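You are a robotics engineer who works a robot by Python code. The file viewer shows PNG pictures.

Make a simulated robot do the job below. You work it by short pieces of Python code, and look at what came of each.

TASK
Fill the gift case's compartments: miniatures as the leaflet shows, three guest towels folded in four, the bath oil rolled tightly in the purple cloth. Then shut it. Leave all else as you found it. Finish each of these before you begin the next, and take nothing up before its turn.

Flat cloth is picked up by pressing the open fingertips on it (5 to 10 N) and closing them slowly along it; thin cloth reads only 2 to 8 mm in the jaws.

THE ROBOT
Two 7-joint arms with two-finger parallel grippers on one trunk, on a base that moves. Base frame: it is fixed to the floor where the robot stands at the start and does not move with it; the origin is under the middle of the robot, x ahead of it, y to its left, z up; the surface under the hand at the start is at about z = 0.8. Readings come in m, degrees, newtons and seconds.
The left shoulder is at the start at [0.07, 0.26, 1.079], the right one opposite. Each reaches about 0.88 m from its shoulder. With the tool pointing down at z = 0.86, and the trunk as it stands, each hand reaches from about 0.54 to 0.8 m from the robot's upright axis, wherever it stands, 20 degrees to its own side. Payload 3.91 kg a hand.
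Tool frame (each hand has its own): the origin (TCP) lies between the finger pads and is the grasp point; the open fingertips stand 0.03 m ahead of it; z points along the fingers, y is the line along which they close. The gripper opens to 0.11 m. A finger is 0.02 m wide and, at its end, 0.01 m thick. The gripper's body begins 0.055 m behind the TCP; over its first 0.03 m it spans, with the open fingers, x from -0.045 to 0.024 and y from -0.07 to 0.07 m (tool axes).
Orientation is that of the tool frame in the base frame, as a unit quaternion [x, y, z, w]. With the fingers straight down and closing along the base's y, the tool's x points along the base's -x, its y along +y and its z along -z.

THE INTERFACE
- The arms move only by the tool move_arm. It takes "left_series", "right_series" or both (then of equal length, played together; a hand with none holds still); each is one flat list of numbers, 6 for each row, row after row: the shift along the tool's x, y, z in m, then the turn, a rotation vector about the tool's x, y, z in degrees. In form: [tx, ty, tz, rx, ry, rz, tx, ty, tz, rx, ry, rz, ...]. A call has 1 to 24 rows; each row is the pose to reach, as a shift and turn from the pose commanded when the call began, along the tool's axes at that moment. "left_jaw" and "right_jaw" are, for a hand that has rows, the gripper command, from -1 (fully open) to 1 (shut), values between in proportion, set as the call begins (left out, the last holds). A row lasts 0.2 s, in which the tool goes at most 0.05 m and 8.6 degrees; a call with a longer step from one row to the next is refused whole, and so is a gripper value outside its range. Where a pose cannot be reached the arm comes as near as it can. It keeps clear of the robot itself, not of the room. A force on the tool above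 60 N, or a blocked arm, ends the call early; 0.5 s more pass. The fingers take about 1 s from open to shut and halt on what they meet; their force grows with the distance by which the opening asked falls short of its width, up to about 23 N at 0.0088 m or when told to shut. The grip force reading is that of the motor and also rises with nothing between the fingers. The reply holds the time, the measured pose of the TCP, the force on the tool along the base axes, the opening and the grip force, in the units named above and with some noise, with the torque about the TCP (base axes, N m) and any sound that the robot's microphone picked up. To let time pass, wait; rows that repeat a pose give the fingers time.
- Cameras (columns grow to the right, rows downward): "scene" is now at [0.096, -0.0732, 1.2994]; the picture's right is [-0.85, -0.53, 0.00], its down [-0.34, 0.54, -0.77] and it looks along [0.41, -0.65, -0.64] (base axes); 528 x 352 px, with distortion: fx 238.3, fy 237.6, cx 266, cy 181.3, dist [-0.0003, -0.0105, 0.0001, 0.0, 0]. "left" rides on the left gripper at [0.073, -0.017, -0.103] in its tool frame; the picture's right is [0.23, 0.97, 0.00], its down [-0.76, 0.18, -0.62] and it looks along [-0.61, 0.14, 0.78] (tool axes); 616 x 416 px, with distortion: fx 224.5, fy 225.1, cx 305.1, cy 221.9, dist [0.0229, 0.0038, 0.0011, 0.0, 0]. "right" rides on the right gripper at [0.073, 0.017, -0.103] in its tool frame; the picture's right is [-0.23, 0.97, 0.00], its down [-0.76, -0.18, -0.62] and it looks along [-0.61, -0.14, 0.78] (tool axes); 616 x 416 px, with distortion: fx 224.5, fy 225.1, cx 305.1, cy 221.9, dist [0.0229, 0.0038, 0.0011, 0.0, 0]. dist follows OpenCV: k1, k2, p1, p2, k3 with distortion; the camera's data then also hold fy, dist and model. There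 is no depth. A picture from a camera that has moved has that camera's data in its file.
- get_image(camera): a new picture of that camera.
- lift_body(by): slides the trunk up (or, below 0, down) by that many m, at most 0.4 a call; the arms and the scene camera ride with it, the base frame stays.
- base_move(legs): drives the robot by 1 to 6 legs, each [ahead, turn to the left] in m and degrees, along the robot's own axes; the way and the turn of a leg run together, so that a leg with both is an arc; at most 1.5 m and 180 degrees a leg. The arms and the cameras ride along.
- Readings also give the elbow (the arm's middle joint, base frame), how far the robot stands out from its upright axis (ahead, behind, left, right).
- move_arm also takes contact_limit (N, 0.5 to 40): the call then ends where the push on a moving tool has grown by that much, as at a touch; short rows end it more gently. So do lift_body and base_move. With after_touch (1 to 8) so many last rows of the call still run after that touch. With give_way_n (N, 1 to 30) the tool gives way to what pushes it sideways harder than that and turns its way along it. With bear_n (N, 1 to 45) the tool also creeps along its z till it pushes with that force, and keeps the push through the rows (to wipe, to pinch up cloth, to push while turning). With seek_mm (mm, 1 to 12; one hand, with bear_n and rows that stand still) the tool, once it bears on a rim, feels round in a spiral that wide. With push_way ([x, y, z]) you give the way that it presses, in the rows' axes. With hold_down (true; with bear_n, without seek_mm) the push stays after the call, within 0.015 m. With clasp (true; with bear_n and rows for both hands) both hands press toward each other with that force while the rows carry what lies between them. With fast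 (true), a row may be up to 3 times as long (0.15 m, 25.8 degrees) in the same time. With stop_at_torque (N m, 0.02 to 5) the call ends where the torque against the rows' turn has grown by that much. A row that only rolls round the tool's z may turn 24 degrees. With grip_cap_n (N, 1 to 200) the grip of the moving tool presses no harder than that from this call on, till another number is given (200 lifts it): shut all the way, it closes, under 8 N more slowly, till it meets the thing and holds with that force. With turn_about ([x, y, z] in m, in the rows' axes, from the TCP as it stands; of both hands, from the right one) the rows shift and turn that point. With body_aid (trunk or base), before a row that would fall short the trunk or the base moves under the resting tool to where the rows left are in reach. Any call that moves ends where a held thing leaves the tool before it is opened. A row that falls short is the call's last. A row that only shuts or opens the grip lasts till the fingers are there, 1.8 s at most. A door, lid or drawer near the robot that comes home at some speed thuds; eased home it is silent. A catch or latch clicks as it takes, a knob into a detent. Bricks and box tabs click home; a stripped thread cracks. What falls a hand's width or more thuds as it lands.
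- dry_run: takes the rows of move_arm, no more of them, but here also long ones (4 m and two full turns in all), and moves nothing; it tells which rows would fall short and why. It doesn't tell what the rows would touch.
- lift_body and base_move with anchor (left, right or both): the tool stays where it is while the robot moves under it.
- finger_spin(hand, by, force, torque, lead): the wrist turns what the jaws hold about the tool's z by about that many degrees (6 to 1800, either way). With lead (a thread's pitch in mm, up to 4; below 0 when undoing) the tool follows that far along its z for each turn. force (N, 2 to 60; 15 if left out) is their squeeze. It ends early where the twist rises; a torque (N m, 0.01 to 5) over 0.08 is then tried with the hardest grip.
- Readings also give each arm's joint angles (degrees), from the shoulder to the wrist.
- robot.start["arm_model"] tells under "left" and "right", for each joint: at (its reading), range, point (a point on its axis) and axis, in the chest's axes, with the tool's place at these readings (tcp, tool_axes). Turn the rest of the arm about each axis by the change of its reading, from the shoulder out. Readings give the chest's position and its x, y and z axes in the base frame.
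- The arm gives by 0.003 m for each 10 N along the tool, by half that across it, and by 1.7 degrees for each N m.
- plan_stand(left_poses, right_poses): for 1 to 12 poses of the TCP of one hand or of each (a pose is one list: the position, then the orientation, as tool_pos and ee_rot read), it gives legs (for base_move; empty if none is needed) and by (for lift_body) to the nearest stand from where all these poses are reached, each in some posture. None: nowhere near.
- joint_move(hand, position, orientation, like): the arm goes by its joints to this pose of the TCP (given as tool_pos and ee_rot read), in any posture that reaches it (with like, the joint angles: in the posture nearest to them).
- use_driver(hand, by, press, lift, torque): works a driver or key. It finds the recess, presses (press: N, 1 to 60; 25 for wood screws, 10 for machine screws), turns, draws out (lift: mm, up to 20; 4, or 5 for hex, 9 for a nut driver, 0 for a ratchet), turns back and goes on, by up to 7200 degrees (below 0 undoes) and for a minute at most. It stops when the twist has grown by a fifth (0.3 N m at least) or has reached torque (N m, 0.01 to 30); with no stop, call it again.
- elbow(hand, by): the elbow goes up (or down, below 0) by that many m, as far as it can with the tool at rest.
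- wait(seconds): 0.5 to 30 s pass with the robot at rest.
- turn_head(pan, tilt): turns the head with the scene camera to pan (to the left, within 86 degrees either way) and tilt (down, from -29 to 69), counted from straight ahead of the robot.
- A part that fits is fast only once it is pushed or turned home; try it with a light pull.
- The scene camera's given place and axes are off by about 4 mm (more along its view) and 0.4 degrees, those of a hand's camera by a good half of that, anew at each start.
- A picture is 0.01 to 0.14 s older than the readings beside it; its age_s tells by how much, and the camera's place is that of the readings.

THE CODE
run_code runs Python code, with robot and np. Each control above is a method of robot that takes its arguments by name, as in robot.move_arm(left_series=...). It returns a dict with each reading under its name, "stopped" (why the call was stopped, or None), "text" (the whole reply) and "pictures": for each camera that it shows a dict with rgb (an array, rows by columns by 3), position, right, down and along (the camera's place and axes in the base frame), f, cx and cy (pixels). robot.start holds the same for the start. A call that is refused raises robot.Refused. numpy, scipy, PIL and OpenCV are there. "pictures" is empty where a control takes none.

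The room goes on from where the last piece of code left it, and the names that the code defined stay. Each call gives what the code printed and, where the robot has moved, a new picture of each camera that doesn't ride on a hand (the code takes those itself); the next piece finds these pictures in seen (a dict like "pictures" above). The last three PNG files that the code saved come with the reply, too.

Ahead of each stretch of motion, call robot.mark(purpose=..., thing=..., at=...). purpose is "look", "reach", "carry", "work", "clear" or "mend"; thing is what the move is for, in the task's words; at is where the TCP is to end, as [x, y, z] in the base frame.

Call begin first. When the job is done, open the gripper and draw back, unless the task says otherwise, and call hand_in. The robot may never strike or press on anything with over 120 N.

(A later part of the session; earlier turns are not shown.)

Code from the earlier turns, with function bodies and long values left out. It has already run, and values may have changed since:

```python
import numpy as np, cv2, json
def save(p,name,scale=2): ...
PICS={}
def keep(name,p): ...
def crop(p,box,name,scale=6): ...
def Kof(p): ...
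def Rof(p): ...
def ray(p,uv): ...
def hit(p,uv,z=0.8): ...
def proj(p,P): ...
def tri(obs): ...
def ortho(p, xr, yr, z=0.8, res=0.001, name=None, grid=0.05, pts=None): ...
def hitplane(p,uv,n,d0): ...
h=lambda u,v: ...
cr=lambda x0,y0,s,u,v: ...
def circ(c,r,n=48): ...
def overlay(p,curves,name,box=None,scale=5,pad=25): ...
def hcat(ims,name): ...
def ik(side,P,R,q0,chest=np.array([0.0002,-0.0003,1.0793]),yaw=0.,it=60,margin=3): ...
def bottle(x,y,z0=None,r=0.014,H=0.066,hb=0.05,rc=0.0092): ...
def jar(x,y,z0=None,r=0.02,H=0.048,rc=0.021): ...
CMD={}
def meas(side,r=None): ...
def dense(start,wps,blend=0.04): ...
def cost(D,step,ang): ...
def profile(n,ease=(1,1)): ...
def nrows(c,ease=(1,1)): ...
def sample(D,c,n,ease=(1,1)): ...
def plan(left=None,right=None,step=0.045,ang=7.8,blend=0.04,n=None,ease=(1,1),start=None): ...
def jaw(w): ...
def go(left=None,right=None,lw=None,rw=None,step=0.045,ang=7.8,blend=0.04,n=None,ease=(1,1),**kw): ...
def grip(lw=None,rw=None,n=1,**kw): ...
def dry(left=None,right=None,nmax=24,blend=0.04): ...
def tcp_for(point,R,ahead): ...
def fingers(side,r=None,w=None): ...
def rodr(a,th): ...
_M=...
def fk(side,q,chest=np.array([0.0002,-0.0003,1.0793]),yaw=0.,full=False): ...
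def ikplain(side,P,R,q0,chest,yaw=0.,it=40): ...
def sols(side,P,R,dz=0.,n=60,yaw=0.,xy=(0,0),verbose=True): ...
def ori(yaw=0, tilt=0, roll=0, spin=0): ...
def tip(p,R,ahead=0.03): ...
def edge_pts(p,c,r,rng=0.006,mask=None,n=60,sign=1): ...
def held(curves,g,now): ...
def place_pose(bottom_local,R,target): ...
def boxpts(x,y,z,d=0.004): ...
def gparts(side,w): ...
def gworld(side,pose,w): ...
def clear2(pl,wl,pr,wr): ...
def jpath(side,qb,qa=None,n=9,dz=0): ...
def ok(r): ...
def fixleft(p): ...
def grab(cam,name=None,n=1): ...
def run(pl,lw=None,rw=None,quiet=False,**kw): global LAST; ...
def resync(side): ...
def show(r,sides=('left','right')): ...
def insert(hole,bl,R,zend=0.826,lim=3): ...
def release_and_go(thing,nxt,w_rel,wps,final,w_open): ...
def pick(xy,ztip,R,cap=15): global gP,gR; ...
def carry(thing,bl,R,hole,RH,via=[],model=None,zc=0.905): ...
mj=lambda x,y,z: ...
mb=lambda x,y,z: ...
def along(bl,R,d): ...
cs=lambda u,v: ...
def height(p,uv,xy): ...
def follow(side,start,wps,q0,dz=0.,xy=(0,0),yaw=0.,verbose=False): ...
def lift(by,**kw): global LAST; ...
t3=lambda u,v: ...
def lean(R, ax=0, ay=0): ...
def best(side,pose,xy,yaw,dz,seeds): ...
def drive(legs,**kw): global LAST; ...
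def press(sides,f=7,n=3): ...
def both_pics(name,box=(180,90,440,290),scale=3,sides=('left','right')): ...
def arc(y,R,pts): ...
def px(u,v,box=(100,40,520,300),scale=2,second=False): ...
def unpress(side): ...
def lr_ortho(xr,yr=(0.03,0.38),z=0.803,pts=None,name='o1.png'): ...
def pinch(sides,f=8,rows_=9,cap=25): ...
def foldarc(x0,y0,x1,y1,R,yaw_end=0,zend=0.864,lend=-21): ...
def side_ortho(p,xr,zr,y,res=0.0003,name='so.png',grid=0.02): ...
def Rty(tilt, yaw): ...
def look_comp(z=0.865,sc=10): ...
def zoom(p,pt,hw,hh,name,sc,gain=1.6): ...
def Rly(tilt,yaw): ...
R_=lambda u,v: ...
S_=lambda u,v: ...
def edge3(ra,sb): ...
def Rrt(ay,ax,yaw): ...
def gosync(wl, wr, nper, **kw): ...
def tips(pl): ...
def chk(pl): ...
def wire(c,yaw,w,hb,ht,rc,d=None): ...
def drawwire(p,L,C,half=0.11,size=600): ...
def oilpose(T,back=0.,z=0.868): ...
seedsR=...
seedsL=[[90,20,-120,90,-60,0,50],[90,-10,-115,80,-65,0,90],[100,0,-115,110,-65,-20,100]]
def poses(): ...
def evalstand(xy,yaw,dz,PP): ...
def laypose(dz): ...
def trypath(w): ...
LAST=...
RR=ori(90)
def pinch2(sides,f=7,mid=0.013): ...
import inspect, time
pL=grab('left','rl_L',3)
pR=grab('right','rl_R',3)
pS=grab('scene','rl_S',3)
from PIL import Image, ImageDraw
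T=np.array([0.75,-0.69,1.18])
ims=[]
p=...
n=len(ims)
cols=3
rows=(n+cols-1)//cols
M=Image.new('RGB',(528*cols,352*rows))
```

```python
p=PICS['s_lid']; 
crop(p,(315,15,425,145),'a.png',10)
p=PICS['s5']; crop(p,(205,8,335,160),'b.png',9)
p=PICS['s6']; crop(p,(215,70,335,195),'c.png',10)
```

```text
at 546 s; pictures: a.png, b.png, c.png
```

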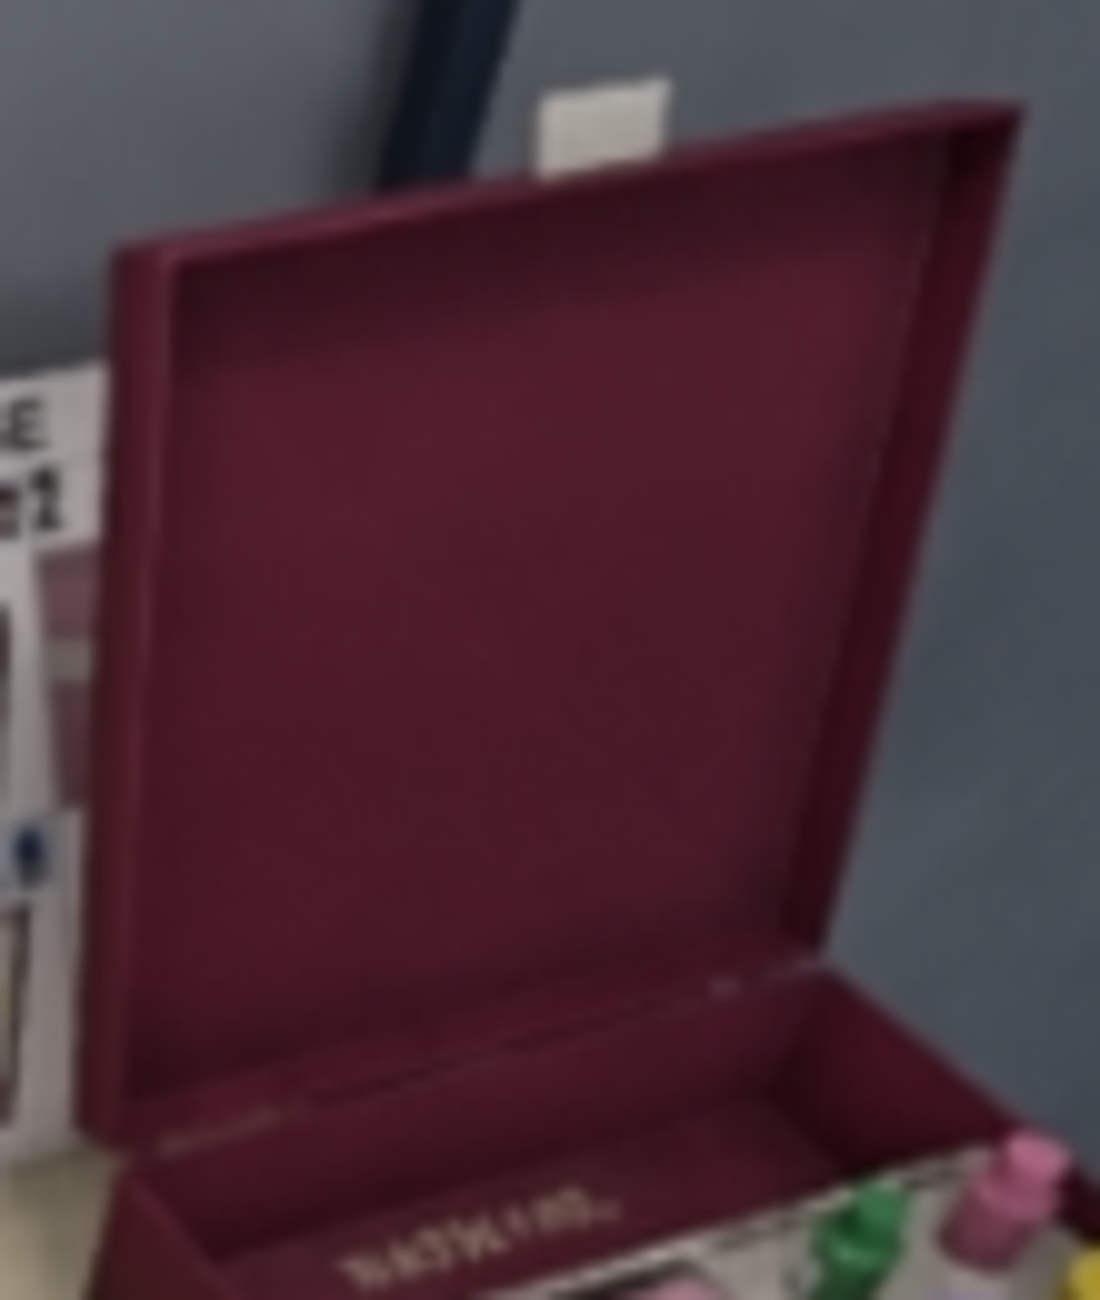

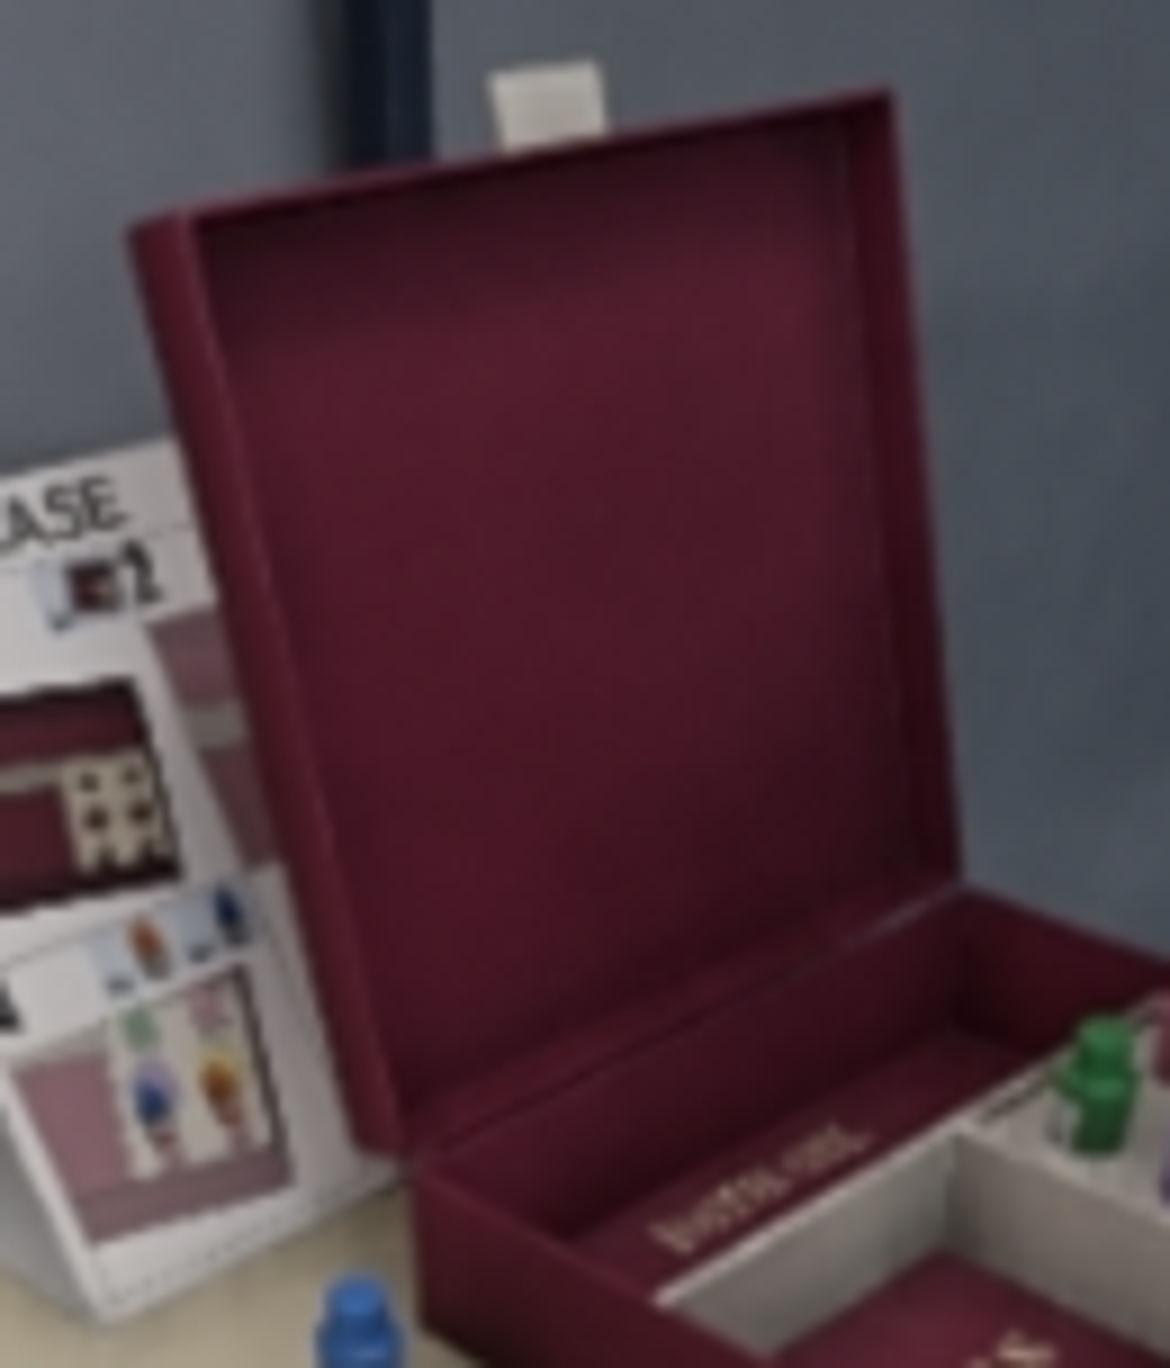

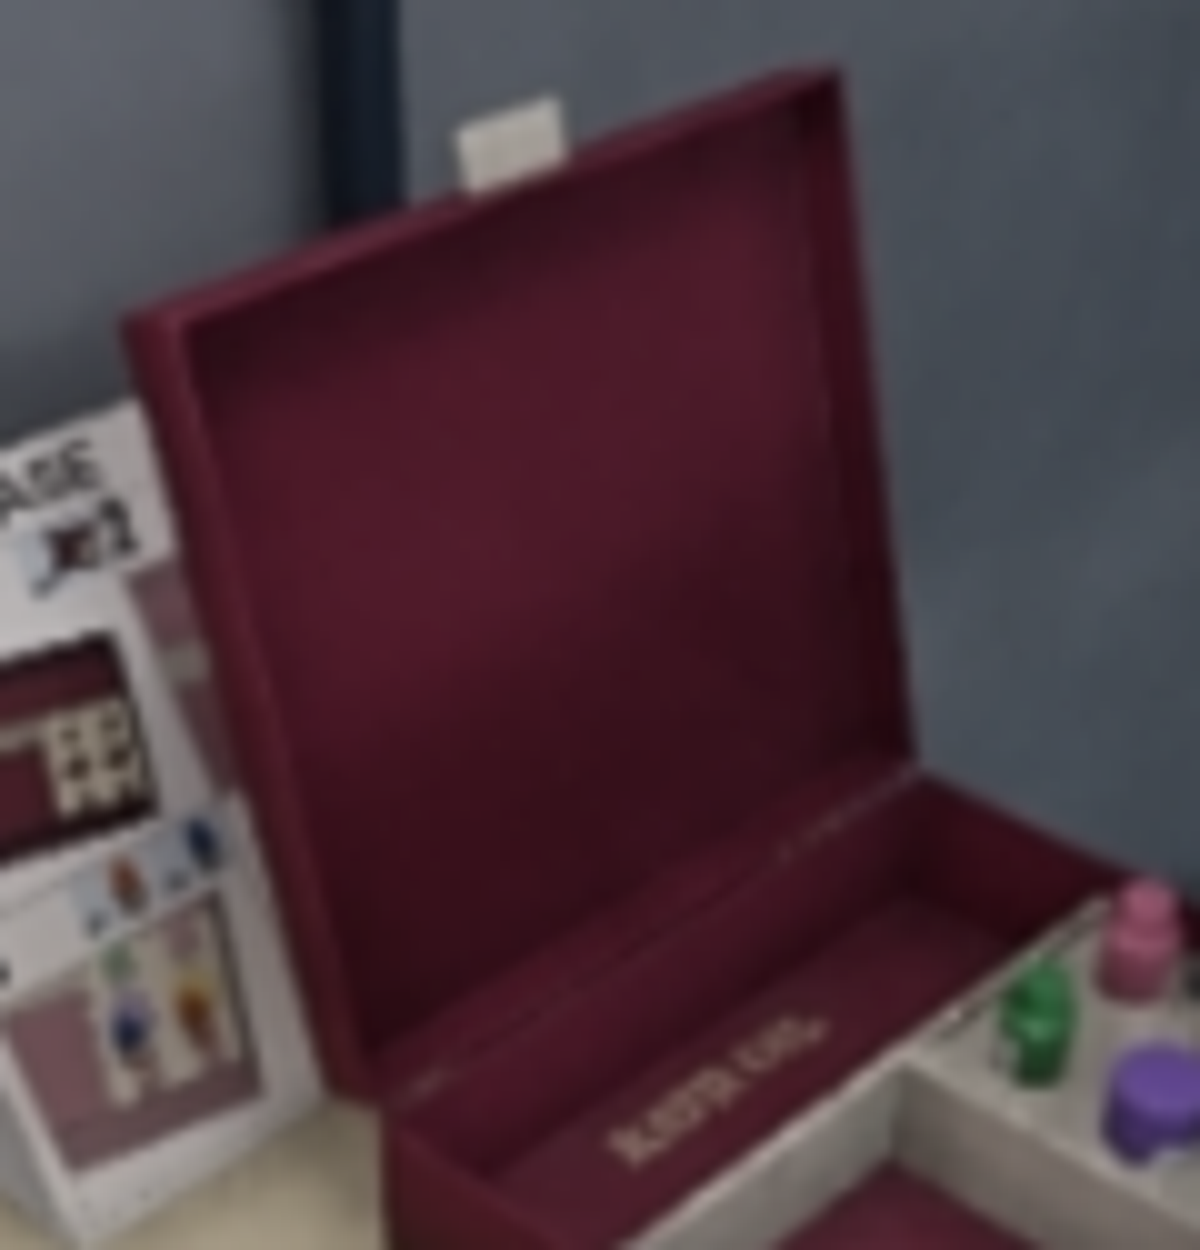

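```python
def cv(o,s,xy): return (o[0]+xy[0]/s-0.5,o[1]+xy[1]/s-0.5)
V={'s_lid':((315,15),10),'s5':((205,8),9),'s6':((215,70),10)}
pts={'LTrim':{'s_lid':(166,252),'s5':(185,209),'s6':(175,318)},
'LTback':{'s_lid':(115,245),'s5':(127,228),'s6':(120,318)},
'RTrim':{'s_lid':(1027,102),'s5':(893,87),'s6':(842,65)},
'hingeL':{'s_lid':(120,1158),'s5':(414,1160),'s6':(385,1105)},
'LBback':{'s_lid':(76,1130),'s5':(356,1145),'s6':(330,1090)},
'hingeR':{'s_lid':(826,958),'s5':(963,885),'s6':(920,768)},
'tabTL':{'s_lid':(538,93),'s5':(488,73),'s6':(453,130)},
'tabTR':{'s_lid':(669,78),'s5':(597,60),'s6':(557,95)},
'tabBL':{'s_lid':(537,180),'s5':(503,152),'s6':(468,195)},
'tabBR':{'s_lid':(660,155),'s5':(610,133),'s6':(570,160)}}
ypl={'LTrim':-0.515,'LTback':-0.515,'RTrim':-0.862,'hingeL':-0.515,'LBback':-0.515,'hingeR':-0.862}
for n,d in pts.items():
    obs=[(PICS[k],cv(*V[k],xy)) for k,xy in d.items()]
    print(n,tri(obs))
    if n in ypl:
        print('    plane',[np.round(hitplane(p,uv,np.array([0,1.,0]),ypl[n]),3) for p,uv in obs])
```

```text
LTrim (array([ 0.7244, -0.5145,  1.1687]), [0.0014, 0.0006, 0.0008])
    plane [array([ 0.727, -0.515,  1.167]), array([ 0.724, -0.515,  1.169]), array([ 0.724, -0.515,  1.169])]
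LTback (array([ 0.7537, -0.5141,  1.1602]), [0.0002, 0.0, 0.0002])
    plane [array([ 0.755, -0.515,  1.159]), array([ 0.755, -0.515,  1.16 ]), array([ 0.755, -0.515,  1.16 ])]
RTrim (array([ 0.7283, -0.864 ,  1.168 ]), [0.0003, 0.0004, 0.0002])
    plane [array([ 0.726, -0.862,  1.169]), array([ 0.727, -0.862,  1.168]), array([ 0.727, -0.862,  1.169])]
hingeL (array([ 0.6443, -0.519 ,  0.8689]), [0.0021, 0.0005, 0.0018])
    plane [array([ 0.641, -0.515,  0.871]), array([ 0.64 , -0.515,  0.873]), array([ 0.638, -0.515,  0.877])]
LBback (array([ 0.6635, -0.5081,  0.8718]), [0.0019, 0.0011, 0.0014])
    plane [array([ 0.672, -0.515,  0.861]), array([ 0.674, -0.515,  0.865]), array([ 0.671, -0.515,  0.864])]
hingeR (array([ 0.6465, -0.8647,  0.867 ]), [0.0013, 0.0014, 0.0009])
    plane [array([ 0.643, -0.862,  0.87 ]), array([ 0.646, -0.862,  0.868]), array([ 0.644, -0.862,  0.868])]
tabTL (array([ 0.7439, -0.6606,  1.1888]), [0.0007, 0.0004, 0.0004])
tabTR (array([ 0.7435, -0.7134,  1.188 ]), [0.0004, 0.0, 0.0004])
tabBL (array([ 0.7367, -0.6618,  1.1664]), [0.0014, 0.0008, 0.0006])
tabBR (array([ 0.7345, -0.7114,  1.1675]), [0.0004, 0.0002, 0.0005])
at 546 s; pictures: none, as the robot has not moved
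```

```python
am=robot.start['arm_model']['right']
print(am)
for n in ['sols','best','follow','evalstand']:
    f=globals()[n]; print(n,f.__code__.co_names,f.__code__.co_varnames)
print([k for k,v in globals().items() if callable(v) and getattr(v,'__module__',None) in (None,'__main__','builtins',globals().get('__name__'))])
```

```text
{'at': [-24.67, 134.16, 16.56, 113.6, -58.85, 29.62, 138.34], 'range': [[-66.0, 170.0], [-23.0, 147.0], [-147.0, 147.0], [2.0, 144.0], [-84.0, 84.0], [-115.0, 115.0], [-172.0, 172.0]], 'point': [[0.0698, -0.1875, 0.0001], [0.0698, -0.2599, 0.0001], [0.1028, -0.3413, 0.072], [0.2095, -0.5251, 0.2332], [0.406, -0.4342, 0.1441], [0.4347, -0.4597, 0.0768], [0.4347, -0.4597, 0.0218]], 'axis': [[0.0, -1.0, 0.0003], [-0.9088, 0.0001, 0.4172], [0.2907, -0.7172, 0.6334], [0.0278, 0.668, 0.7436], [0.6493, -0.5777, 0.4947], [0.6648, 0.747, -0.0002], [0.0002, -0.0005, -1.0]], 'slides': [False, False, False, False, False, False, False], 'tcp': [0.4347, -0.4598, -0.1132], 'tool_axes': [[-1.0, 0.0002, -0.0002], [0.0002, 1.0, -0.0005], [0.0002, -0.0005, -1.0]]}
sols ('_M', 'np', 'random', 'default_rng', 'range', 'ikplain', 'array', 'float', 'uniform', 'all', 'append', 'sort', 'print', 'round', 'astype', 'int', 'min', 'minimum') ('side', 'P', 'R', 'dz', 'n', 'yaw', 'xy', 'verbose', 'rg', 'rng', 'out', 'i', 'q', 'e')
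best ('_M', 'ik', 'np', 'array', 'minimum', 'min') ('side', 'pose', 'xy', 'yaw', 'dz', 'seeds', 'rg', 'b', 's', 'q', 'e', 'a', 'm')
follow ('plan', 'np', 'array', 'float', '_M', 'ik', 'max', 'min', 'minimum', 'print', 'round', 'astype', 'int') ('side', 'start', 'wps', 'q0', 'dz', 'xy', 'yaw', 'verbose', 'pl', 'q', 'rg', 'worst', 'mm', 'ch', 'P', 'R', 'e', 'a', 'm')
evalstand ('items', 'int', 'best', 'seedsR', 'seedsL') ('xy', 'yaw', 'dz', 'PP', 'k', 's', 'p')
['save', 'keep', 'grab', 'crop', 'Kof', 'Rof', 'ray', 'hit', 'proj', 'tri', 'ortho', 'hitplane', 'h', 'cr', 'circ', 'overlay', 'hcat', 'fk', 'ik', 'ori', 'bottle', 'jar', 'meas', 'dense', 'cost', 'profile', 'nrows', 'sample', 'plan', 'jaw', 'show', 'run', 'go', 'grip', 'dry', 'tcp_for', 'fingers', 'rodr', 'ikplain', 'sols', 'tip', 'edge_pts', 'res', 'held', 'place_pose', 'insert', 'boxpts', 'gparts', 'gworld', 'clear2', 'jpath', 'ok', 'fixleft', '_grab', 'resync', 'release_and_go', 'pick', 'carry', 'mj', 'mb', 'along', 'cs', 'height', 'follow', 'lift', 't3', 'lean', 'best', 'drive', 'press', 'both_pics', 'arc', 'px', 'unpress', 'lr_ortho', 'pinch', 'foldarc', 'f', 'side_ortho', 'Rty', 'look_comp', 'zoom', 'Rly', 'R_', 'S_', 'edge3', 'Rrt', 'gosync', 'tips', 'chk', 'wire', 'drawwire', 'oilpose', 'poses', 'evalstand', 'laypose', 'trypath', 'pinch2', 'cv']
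at 546 s; pictures: none, as the robot has not moved
```

```python
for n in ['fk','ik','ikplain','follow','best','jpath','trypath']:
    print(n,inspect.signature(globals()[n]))
print(_M['right'] if isinstance(_M,dict) else _M)
q=LAST['right_joint angles']; print(q, LAST['chest position'], LAST['robot x, y, heading'])
import dis
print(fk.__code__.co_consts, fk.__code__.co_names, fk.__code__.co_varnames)
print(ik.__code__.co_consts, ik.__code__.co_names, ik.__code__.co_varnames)
print(robot.start['chest position'])
```

```text
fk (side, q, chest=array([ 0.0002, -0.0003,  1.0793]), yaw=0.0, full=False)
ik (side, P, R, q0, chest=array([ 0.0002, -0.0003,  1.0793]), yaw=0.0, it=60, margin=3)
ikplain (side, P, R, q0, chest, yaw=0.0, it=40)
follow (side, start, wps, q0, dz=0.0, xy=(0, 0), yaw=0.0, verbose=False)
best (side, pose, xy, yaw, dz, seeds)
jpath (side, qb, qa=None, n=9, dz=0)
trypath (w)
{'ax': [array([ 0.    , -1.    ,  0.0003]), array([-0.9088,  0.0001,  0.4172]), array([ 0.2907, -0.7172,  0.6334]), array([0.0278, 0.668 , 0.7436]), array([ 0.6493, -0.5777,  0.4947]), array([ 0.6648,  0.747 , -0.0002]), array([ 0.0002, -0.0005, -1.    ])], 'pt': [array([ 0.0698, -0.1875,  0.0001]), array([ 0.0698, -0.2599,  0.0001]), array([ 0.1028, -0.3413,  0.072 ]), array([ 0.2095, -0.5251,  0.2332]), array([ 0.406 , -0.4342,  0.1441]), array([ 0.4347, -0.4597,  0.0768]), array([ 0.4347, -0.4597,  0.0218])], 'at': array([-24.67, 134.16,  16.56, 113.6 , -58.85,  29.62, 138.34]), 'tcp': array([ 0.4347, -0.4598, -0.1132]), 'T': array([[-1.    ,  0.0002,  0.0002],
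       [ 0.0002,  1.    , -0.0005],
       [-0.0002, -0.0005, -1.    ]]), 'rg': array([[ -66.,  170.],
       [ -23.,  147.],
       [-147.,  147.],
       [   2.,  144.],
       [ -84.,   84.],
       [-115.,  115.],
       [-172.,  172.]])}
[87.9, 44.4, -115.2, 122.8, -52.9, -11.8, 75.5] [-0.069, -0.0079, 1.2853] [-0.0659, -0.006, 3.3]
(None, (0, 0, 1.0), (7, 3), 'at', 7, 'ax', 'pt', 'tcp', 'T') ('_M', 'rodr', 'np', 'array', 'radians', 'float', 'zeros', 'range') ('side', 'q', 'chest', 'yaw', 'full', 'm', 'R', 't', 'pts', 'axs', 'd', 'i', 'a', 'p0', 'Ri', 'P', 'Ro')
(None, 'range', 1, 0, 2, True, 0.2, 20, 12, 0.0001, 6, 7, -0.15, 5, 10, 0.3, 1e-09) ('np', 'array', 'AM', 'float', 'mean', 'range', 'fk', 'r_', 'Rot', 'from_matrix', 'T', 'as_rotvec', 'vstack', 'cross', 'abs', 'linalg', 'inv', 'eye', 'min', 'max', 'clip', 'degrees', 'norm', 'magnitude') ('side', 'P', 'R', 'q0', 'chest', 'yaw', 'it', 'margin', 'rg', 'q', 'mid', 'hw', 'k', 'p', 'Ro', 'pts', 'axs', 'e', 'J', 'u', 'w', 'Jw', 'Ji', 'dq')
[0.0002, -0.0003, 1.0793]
at 546 s; pictures: none, as the robot has not moved
```

```python
from scipy.spatial.transform import Rotation as Rot
HG=np.array([0.642,0,0.871]); YH=np.array([0,1.,0])
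def lidax(th):
    t=np.radians(th); return np.array([-np.cos(t),0,np.sin(t)]),np.array([np.sin(t),0,np.cos(t)])
def lidpose(th,b,flip=1,ut=None,vt=0.0135,yt=-0.69,psi=0):
    u,v=lidax(th); bb=np.radians(b)
    z=-np.cos(bb)*YH-np.sin(bb)*u; x=(-np.sin(bb)*YH+np.cos(bb)*u)*flip; y=np.cross(z,x)
    R=np.c_[x,y,z]
    if ut is None: ut=0.312+0.01*abs(np.cos(bb))
    p=HG+ut*u+vt*v+yt*YH
    return (p-0.03*z,R)
RG=_M['right']['rg']
def marg(q): return np.minimum(q-RG[:,0],RG[:,1]-q).min()
def evalpath(poses,xy,yaw,dz,seeds):
    ch=np.array([xy[0],xy[1],1.0793+dz]); out=[]
    for s in seeds:
        q=np.array(s,float); m=99; qs=[]; good=True
        for i,(P,R) in enumerate(poses):
            r_=ik('right',P,R,q,ch,yaw); qn,e,a=r_
            if e>0.002 or a>1: good=False;break
            if i and np.abs(qn-q).max()>50: good=False;break
            q=qn; m=min(m,marg(q)); qs.append(q)
        if good: out.append((m,qs))
    out.sort(key=lambda t:-t[0]); return out
print(ik('right',*lidpose(0,40),np.array(LAST['right_joint angles']),np.array([0,0,1.28]),0.0))
print(len(seedsR),seedsR)
t0=time.time()
print(evalpath([lidpose(t,40) for t in np.linspace(0,105.8,9)],(0.0,-0.3),30,0.2,seedsR)[:1],time.time()-t0)
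```

```text
(array([  59.427 ,   63.8866, -141.6705,   98.9167,  -47.5912, -112.    ,  123.7167]), np.float64(0.01411757326989659), np.float64(4.372555506387683))
5 [[90, 0, -115, 90, -65, 0, 100], [90, 40, -115, 90, -65, 0, 60], [90, 0, -115, 90, -65, 0, -80], [95, 80, -125, 70, -65, 10, 0], [80, 20, -130, 60, -55, 30, 70]]
[] 0.06438279151916504
at 546 s; pictures: none, as the robot has not moved
```

```python
rng=np.random.default_rng(0)
def allsols(pose,xy,yaw,dz,n=25):
    ch=np.array([xy[0],xy[1],1.0793+dz]); out=[]
    for i in range(n):
        s=rng.uniform(RG[:,0]+10,RG[:,1]-10) if i>=len(seedsR) else np.array(seedsR[i],float)
        q,e,a=ik('right',pose[0],pose[1],s,ch,yaw)
        if e<0.002 and a<1 and all(np.abs(q-o).max()>25 for o in out): out.append(q)
    return out
t0=time.time()
for xy,yaw in [((0,0),0),((0,0),25),((0.0,-0.15),0),((0,-0.15),25),((0,-0.3),0),((0,-0.3),25),((0,-0.45),0),((0,-0.45),25)]:
    for dz in [0.1,0.3]:
        s=''
        for b in [30,60,90]:
            for fl in [1]:
                s+=' b%d:'%b+'/'.join('%d'%max([marg(q) for q in allsols(lidpose(th,b,fl),xy,yaw,dz,8)]+[-1]) for th in (0,45,80,105.8))
        print(xy,yaw,dz,s)
print(time.time()-t0)
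```

```text
(0, 0) 0 0.1  b30:25/7/-1/-1 b60:29/23/-1/-1 b90:34/31/-1/-1
(0, 0) 0 0.3  b30:8/21/16/-1 b60:30/26/29/-1 b90:43/42/6/-1
(0, 0) 25 0.1  b30:-1/11/10/29 b60:22/7/32/-1 b90:-1/7/-1/-1
(0, 0) 25 0.3  b30:29/23/42/25 b60:23/20/44/-1 b90:-1/13/33/-1
(0.0, -0.15) 0 0.1  b30:11/-1/3/-1 b60:12/-1/-1/-1 b90:4/14/-1/-1
(0.0, -0.15) 0 0.3  b30:23/-1/-1/-1 b60:30/5/7/-1 b90:29/17/10/-1
(0, -0.15) 25 0.1  b30:9/-1/23/-1 b60:-1/-1/6/23 b90:17/4/-1/-1
(0, -0.15) 25 0.3  b30:-1/3/7/36 b60:19/-1/-1/-1 b90:26/17/28/-1
(0, -0.3) 0 0.1  b30:9/-1/-1/-1 b60:3/-1/-1/-1 b90:8/-1/5/-1
(0, -0.3) 0 0.3  b30:-1/-1/-1/-1 b60:29/-1/5/-1 b90:29/-1/12/-1
(0, -0.3) 25 0.1  b30:-1/-1/-1/21 b60:-1/-1/-1/-1 b90:-1/-1/20/-1
(0, -0.3) 25 0.3  b30:7/-1/6/21 b60:20/-1/12/-1 b90:14/-1/-1/3
(0, -0.45) 0 0.1  b30:-1/-1/-1/-1 b60:-1/-1/-1/-1 b90:3/-1/10/-1
(0, -0.45) 0 0.3  b30:-1/-1/-1/-1 b60:17/-1/6/-1 b90:30/-1/15/-1
(0, -0.45) 25 0.1  b30:-1/-1/-1/14 b60:4/-1/-1/-1 b90:-1/-1/8/-1
(0, -0.45) 25 0.3  b30:-1/-1/-1/4 b60:10/-1/-1/18 b90:20/-1/5/-1
20.331889390945435
at 546 s; pictures: none, as the robot has not moved
```

```python
T=np.array([0.0,0.0,0.7])
ims=[]
for k,p in PICS.items():
    uv=np.array(proj(p,T)).ravel()
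    d=np.dot(T-np.array(p['position']),p['along'])
    H,W=p['rgb'].shape[:2]
    if k[0]!='s' and d>0 and -40<uv[0]<W+40 and -40<uv[1]<270:
        print(k,np.round(p['position'],3),np.round(uv,0),round(d,2))
        im=Image.fromarray(np.clip(p['rgb'].astype(float)*1.5,0,255).astype(np.uint8)).resize((528,352)); ImageDraw.Draw(im).text((3,3),k,fill=(255,255,0)); ims.append(im)
ims=ims[:12]
n=len(ims); cols=3; rows=(n+cols-1)//cols
M=Image.new('RGB',(528*cols,352*rows))
for i,im in enumerate(ims): M.paste(im,((i%cols)*528,(i//cols)*352))
M.save('a.png')
print(robot.start['text'])
```

```text
r6 [ 0.479 -0.32   1.08 ] [644.  10.] 0.36
r20 [0.412 0.184 0.997] [440. 270.] 0.46
pk0 [0.422 0.525 1.101] [ 92. 253.] 0.57
pk_mid [0.444 0.199 1.018] [459. 264.] 0.48
rl_R [ 0.334 -0.306  0.994] [538. 148.] 0.37
time: 0.0
left_tool_pos: [0.4548, -0.0462, 1.0022]
left_ee_rot: [0.0, 1.0, 0.001, -0.001]
left_contact_force: [0.0, 0.0, 0.0]
left_moment: [0.0, 0.0, 0.0]
left_gripper_width: 0.1099
left_grasp_force: 0.1
left_joint angles: [143.8, -12.7, -130.2, 96.0, -29.5, 46.9, -154.4]
left_elbow: [0.301, 0.154, 1.361]
right_tool_pos: [0.435, -0.4602, 0.9656]
right_ee_rot: [0.0, 1.0, 0.0, 0.0]
right_contact_force: [0.0, 0.0, 0.0]
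right_moment: [0.0, 0.0, 0.0]
right_gripper_width: 0.1099
right_grasp_force: 0.1
right_joint angles: [-24.7, 134.2, 16.6, 113.6, -58.8, 29.6, 138.3]
right_elbow: [0.21, -0.525, 1.312]
trunk travel left (down, up): [-0.589, 0.351]
robot x, y, heading: [0.0015, 0.0034, 0.2]
stands out: [0.51, 0.28, 0.33, 0.61]
chest position: [0.0002, -0.0003, 1.0793]
chest axes: [[1.0, 0.0, -0.0001], [0.0, 1.0, 0.0003], [0.0001, -0.0003, 1.0]]
head pan, tilt: [-57.9, 39.9]
at 546 s; pictures: a.png
```

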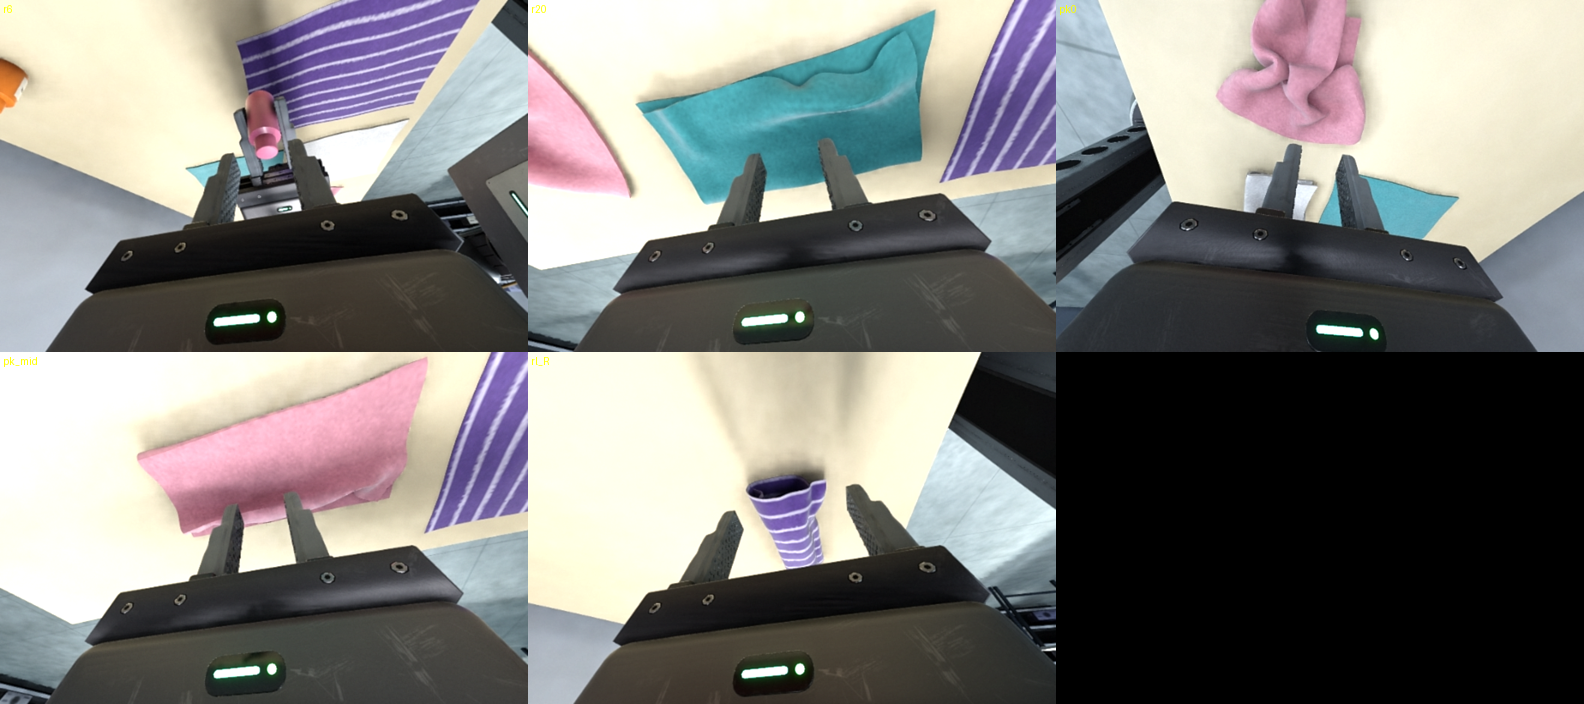

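```python
t0=time.time()
res_=[]
for (a,turn) in [(0.07,15),(0.07,22),(0.07,30),(0.10,15),(0.10,22),(0.04,30)]:
    hd=3.4+turn/2; xy=(-0.068+a*np.cos(np.radians(hd)),-0.007+a*np.sin(np.radians(hd))); yaw=3.4+turn
    for dz in [0.2,0.3]:
        line=''
        for b in [30,40,50]:
            poses=[lidpose(t,b) for t in np.linspace(105.8,0,13)]
            S=allsols(poses[0],xy,yaw,dz,10)
            o=evalpath(poses,xy,yaw,dz,S)
            line+=' | b%d %s'%(b,('%d '%o[0][0]+str(np.round(o[0][1][0]).astype(int))) if o else 'none(%d)'%len(S))
            if o: res_.append((o[0][0],a,turn,dz,b,o[0][1]))
        pp=tip(np.array([0.575,-0.66,0.818]),lean(RR,4))
        m=max([marg(q) for q in allsols(pp,xy,yaw,dz,5)]+[-1])
        print(a,turn,dz,'place %d'%m,line)
print(time.time()-t0)
```

```text
0.07 15 0.2 place 27  | b30 none(2) | b40 none(0) | b50 none(0)
0.07 15 0.3 place 8  | b30 none(2) | b40 none(0) | b50 none(0)
0.07 22 0.2 place 35  | b30 none(3) | b40 none(2) | b50 none(0)
0.07 22 0.3 place -1  | b30 none(2) | b40 8 [  74   57  -39   11    0  -80 -115] | b50 none(0)
0.07 30 0.2 place 43  | b30 7 [99 48 91 36 33 46 90] | b40 none(2) | b50 none(0)
0.07 30 0.3 place -1  | b30 none(3) | b40 13 [  58   71  -23   21  -15  -83 -104] | b50 none(0)
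0.1 15 0.2 place 29  | b30 3 [ 91  55 -62  22 -54 -87 -67] | b40 none(3) | b50 none(0)
0.1 15 0.3 place 18  | b30 none(3) | b40 none(1) | b50 none(0)
0.1 22 0.2 place 45  | b30 3 [98 34 94 47 27 43 84] | b40 none(3) | b50 none(2)
0.1 22 0.3 place 20  | b30 none(2) | b40 none(2) | b50 none(1)
0.04 30 0.2 place 34  | b30 8 [100  52 105  24  15  59  76] | b40 none(0) | b50 none(0)
0.04 30 0.3 place -1  | b30 none(2) | b40 none(0) | b50 none(0)
10.229420900344849
at 546 s; pictures: none, as the robot has not moved
```

```python
p=PICS['rl_R']
im=np.clip((p['rgb'].astype(float)/255)**0.55*255,0,255).astype(np.uint8)
I=Image.fromarray(im[0:330,400:616]).resize((216*4,330*4),Image.BICUBIC); d=ImageDraw.Draw(I)
for (x,y,c) in [(-0.068,-0.007,(255,0,0)),(-0.068+0.1,-0.007,(0,255,0)),(-0.068,-0.107,(0,128,255)),(-0.168,-0.007,(255,255,0))]:
    L=[np.array(proj(p,np.array([x,y,z]))).ravel() for z in np.linspace(0.1,0.9,17)]
    d.line([((u-400)*4,v*4) for u,v in L],fill=c,width=1)
L=[np.array(proj(p,np.array([-0.068+0.28*np.cos(a),-0.007+0.28*np.sin(a),0.25]))).ravel() for a in np.linspace(-1.5,2,40)]
d.line([((u-400)*4,v*4) for u,v in L],fill=(255,0,255),width=1)
I.save('a.png')
p=PICS['pk0']
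im=np.clip((p['rgb'].astype(float)/255)**0.55*255,0,255).astype(np.uint8)
I=Image.fromarray(im[80:380,0:216]).resize((216*4,300*4),Image.BICUBIC); d=ImageDraw.Draw(I)
I.save('b.png')
```

```text
at 546 s; pictures: a.png, b.png
```

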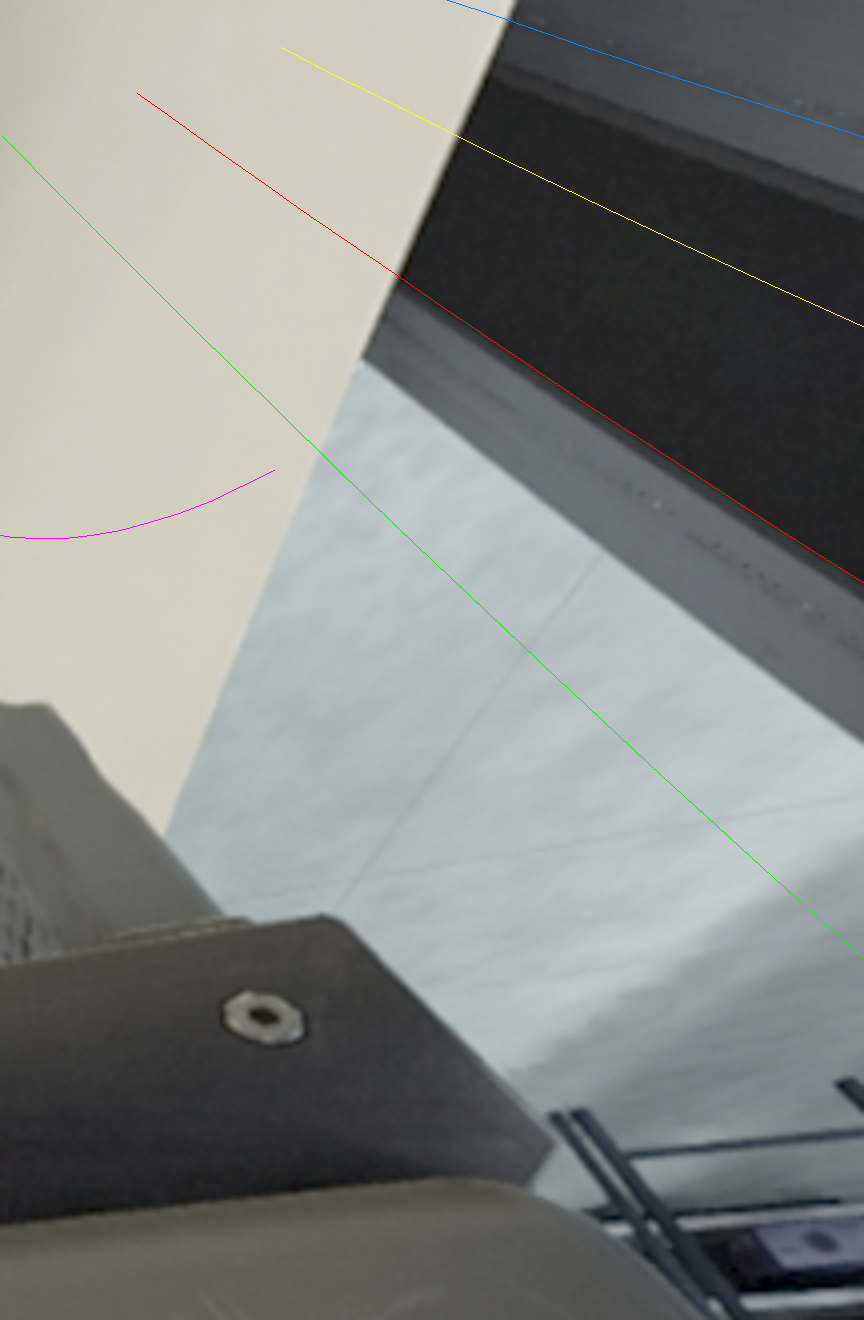

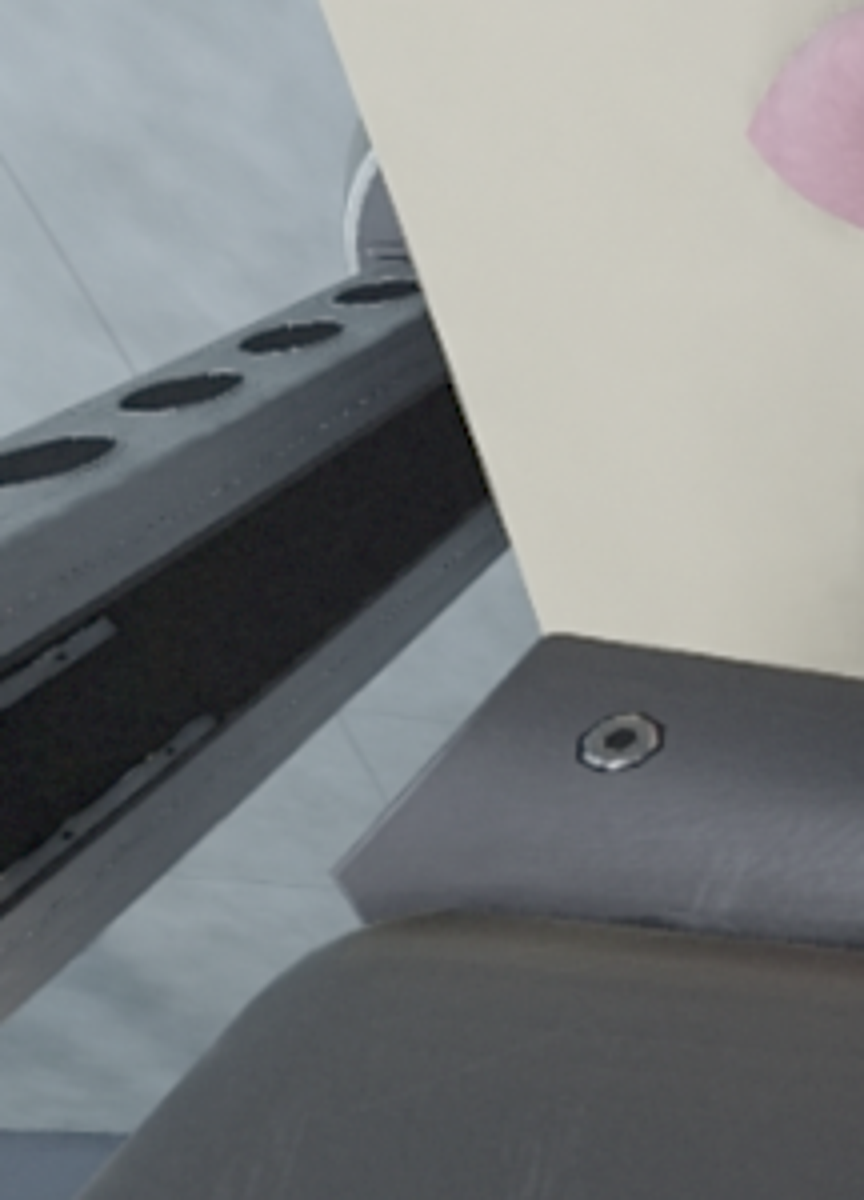

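```python
t0=time.time()
res_=[]
def stand(a,turn):
    hd=3.4+turn/2; return (-0.068+a*np.cos(np.radians(hd)),-0.007+a*np.sin(np.radians(hd))),3.4+turn
for (a,turn) in [(0.10,22),(0.10,35),(0.14,15),(0.14,28)]:
    xy,yaw=stand(a,turn)
    for dz in [0.2,0.3]:
        line=''
        for b0,b1 in [(30,30),(30,60),(40,70),(45,45),(55,55),(55,80)]:
            poses=[lidpose(t,b1+(b0-b1)*t/105.8) for t in np.linspace(105.8,0,19)]
            S=allsols(poses[0],xy,yaw,dz,10)
            o=evalpath(poses,xy,yaw,dz,S)
            line+=' | b%d-%d %s'%(b0,b1,('%d '%o[0][0]+str(np.round(o[0][1][0]).astype(int)[[0,2,6]])) if o else 'none(%d)'%len(S))
            if o: res_.append((o[0][0],a,turn,dz,b0,b1,o[0][1]))
        print(a,turn,dz,line)
print(time.time()-t0)
res_.sort(key=lambda t:-t[0])
for r_ in res_[:3]:
    print(r_[:6]); print(np.round(np.array(r_[6])[::3]).astype(int))
```

```text
0.1 22 0.2  | b30-30 3 [96 87 94] | b30-60 none(2) | b40-70 none(2) | b45-45 none(2) | b55-55 none(0) | b55-80 none(0)
0.1 22 0.3  | b30-30 none(2) | b30-60 none(1) | b40-70 none(2) | b45-45 none(2) | b55-55 none(0) | b55-80 none(0)
0.1 35 0.2  | b30-30 none(4) | b30-60 none(4) | b40-70 none(5) | b45-45 none(3) | b55-55 none(0) | b55-80 none(0)
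0.1 35 0.3  | b30-30 17 [82 98 96] | b30-60 none(3) | b40-70 none(2) | b45-45 none(2) | b55-55 none(0) | b55-80 none(0)
0.14 15 0.2  | b30-30 none(3) | b30-60 none(3) | b40-70 none(2) | b45-45 none(2) | b55-55 none(1) | b55-80 none(2)
0.14 15 0.3  | b30-30 none(3) | b30-60 none(3) | b40-70 none(3) | b45-45 none(2) | b55-55 none(2) | b55-80 none(1)
0.14 28 0.2  | b30-30 none(4) | b30-60 none(2) | b40-70 none(5) | b45-45 none(5) | b55-55 none(3) | b55-80 none(3)
0.14 28 0.3  | b30-30 none(2) | b30-60 none(3) | b40-70 none(2) | b45-45 none(2) | b55-55 none(1) | b55-80 none(1)
17.97089958190918
(np.float64(17.001274789912884), 0.1, 35, 0.3, 30, 30)
[[ 82  54  98  44  32  33  96]
 [ 80  44  94  84  32  -4  98]
 [ 83  47 102 106  24 -34 100]
 [127  66 101 115  -2 -62  91]
 [138  87  89 110  27 -85  76]
 [140 106  98  94  10 -97  98]
 [145 129  97  59  39 -95  81]]
(np.float64(3.0), 0.1, 22, 0.2, 30, 30)
[[  96   35   87   43   39   41   94]
 [  94   24   81   86   37    6   91]
 [  93   24   82  111   39  -24   92]
 [  92   34   91  126   42  -56   92]
 [  90   51  112  129   41  -86   91]
 [ 138   83  112  118  -14 -105  109]
 [ 152  104  108   97  -24 -112  123]]
at 546 s; pictures: none, as the robot has not moved
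```

```python
RGS={s:_M[s]['rg'] for s in ('left','right')}
def marg2(side,q): return np.minimum(q-RGS[side][:,0],RGS[side][:,1]-q).min()
def allsols2(side,pose,xy,yaw,dz,n=25):
    ch=np.array([xy[0],xy[1],1.0793+dz]); out=[]; sd=seedsL if side=='left' else seedsR; rg=RGS[side]
    for i in range(n):
        s=rng.uniform(rg[:,0]+10,rg[:,1]-10) if i>=len(sd) else np.array(sd[i],float)
        q,e,a=ik(side,pose[0],pose[1],s,ch,yaw)
        if e<0.002 and a<1 and all(np.abs(q-o).max()>25 for o in out): out.append(q)
    return out
def evalpath2(side,poses,xy,yaw,dz,seeds):
    ch=np.array([xy[0],xy[1],1.0793+dz]); out=[]
    for s in seeds:
        q=np.array(s,float); m=99; qs=[]; good=True
        for i,(P,R) in enumerate(poses):
            qn,e,a=ik(side,P,R,q,ch,yaw)
            if e>0.002 or a>1: good=False;break
            if i and np.abs(qn-q).max()>40: good=False;break
            q=qn; m=min(m,marg2(side,q)); qs.append(q)
        if good: out.append((m,qs))
    out.sort(key=lambda t:-t[0]); return out
t0=time.time(); res_=[]
print(RGS['left'].tolist(),seedsL)
for xy in [(0.03,0.0),(0.05,-0.06),(0.06,-0.14)]:
  for yaw in [-50,-70,-90]:
    for dz in [0.2]:
        line=''
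        for b0,b1,fl in [(30,30,1),(45,45,1),(45,45,-1),(60,60,-1)]:
            poses=[lidpose(t,b1+(b0-b1)*t/105.8,fl) for t in np.linspace(105.8,0,19)]
            S=allsols2('left',poses[0],xy,yaw,dz,10)
            o=evalpath2('left',poses,xy,yaw,dz,S)
            line+=' | b%d,%d %s'%(b0,fl,' '.join('%d'%oo[0]+str(np.round(oo[1][0]).astype(int)[[0,2,6]]) for oo in o[:2]) if o else 'none(%d)'%len(S))
            for oo in o: res_.append((oo[0],xy,yaw,dz,b0,fl,oo[1]))
        print(xy,yaw,dz,line)
print(time.time()-t0)
res_.sort(key=lambda t:-t[0])
for r_ in res_[:4]:
    print(r_[:6]); print(np.round(np.array(r_[6])[::3]).astype(int))
```

```text
[[-66.0, 170.0], [-23.0, 147.0], [-147.0, 147.0], [2.0, 144.0], [-84.0, 84.0], [-115.0, 115.0], [-172.0, 172.0]] [[90, 20, -120, 90, -60, 0, 50], [90, -10, -115, 80, -65, 0, 90], [100, 0, -115, 110, -65, -20, 100]]
(0.03, 0.0) -50 0.2  | b30,1 none(0) | b45,1 none(0) | b45,-1 none(0) | b60,-1 none(0)
(0.03, 0.0) -70 0.2  | b30,1 none(0) | b45,1 none(0) | b45,-1 none(0) | b60,-1 none(0)
(0.03, 0.0) -90 0.2  | b30,1 19[82 61 89] 17[  92  -76 -100] | b45,1 3[ 89  45 108] | b45,-1 11[ 88  45 -69] | b60,-1 none(0)
(0.05, -0.06) -50 0.2  | b30,1 none(0) | b45,1 none(0) | b45,-1 none(0) | b60,-1 none(0)
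(0.05, -0.06) -70 0.2  | b30,1 10[ 93 -85 -90] 10[ 91 -74 -98] | b45,1 3[ 89  44 116] | b45,-1 10[ 87  43 -57] | b60,-1 none(0)
(0.05, -0.06) -90 0.2  | b30,1 none(4) | b45,1 none(3) | b45,-1 none(2) | b60,-1 none(2)
(0.06, -0.14) -50 0.2  | b30,1 none(2) | b45,1 none(0) | b45,-1 none(0) | b60,-1 none(0)
(0.06, -0.14) -70 0.2  | b30,1 none(3) | b45,1 none(3) | b45,-1 none(4) | b60,-1 none(2)
(0.06, -0.14) -90 0.2  | b30,1 none(4) | b45,1 none(4) | b45,-1 none(2) | b60,-1 none(3)
13.203373193740845
(np.float64(19.421721936638534), (0.03, 0.0), -90, 0.2, 30, 1)
[[ 82  29  61  45  40 -86  89]
 [ 67  14  43  80  46 -96  88]
 [ 52   6  26 100  44 -90  95]
 [ 37   9  -2 109  52 -77 101]
 [ 28   3 -14 106  59 -53  90]
 [ 21   2 -24  92  57 -29  94]
 [ 20  -1 -28  66  56  -4  99]]
(np.float64(17.523387771196354), (0.03, 0.0), -90, 0.2, 30, 1)
[[  92   66  -76   41  -49   22 -100]
 [  86   73  -70   80  -45   -9  -91]
 [  84   69  -71  100  -49  -36  -89]
 [  83   57  -79  108  -56  -61  -86]
 [  74   45  -83  107  -49  -84  -99]
 [  75   29 -107   93  -49  -96  -91]
 [  68   11 -124   65  -58  -95  -78]]
(np.float64(17.523387771196283), (0.03, 0.0), -90, 0.2, 30, 1)
[[  95   67  -84   43  -44   25  -95]
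 [  87   73  -71   80  -45   -9  -91]
 [  84   69  -71  100  -49  -36  -89]
 [  83   57  -79  108  -56  -61  -86]
 [  74   45  -83  107  -49  -84  -99]
 [  75   29 -107   93  -49  -96  -91]
 [  68   11 -124   65  -58  -95  -78]]
(np.float64(11.057673549494382), (0.03, 0.0), -90, 0.2, 45, -1)
[[  88   37   45   24   26  -85  -69]
 [  66   21   29   73   29 -102  -64]
 [  51   16   18   96    2 -101  -35]
 [  43   28  -15  105    1  -97  -10]
 [  57   38  -64  103   -4  -99   24]
 [  68   28  -97   89  -10 -103   45]
 [  62    7 -107   51  -56 -100   89]]
at 546 s; pictures: none, as the robot has not moved
```

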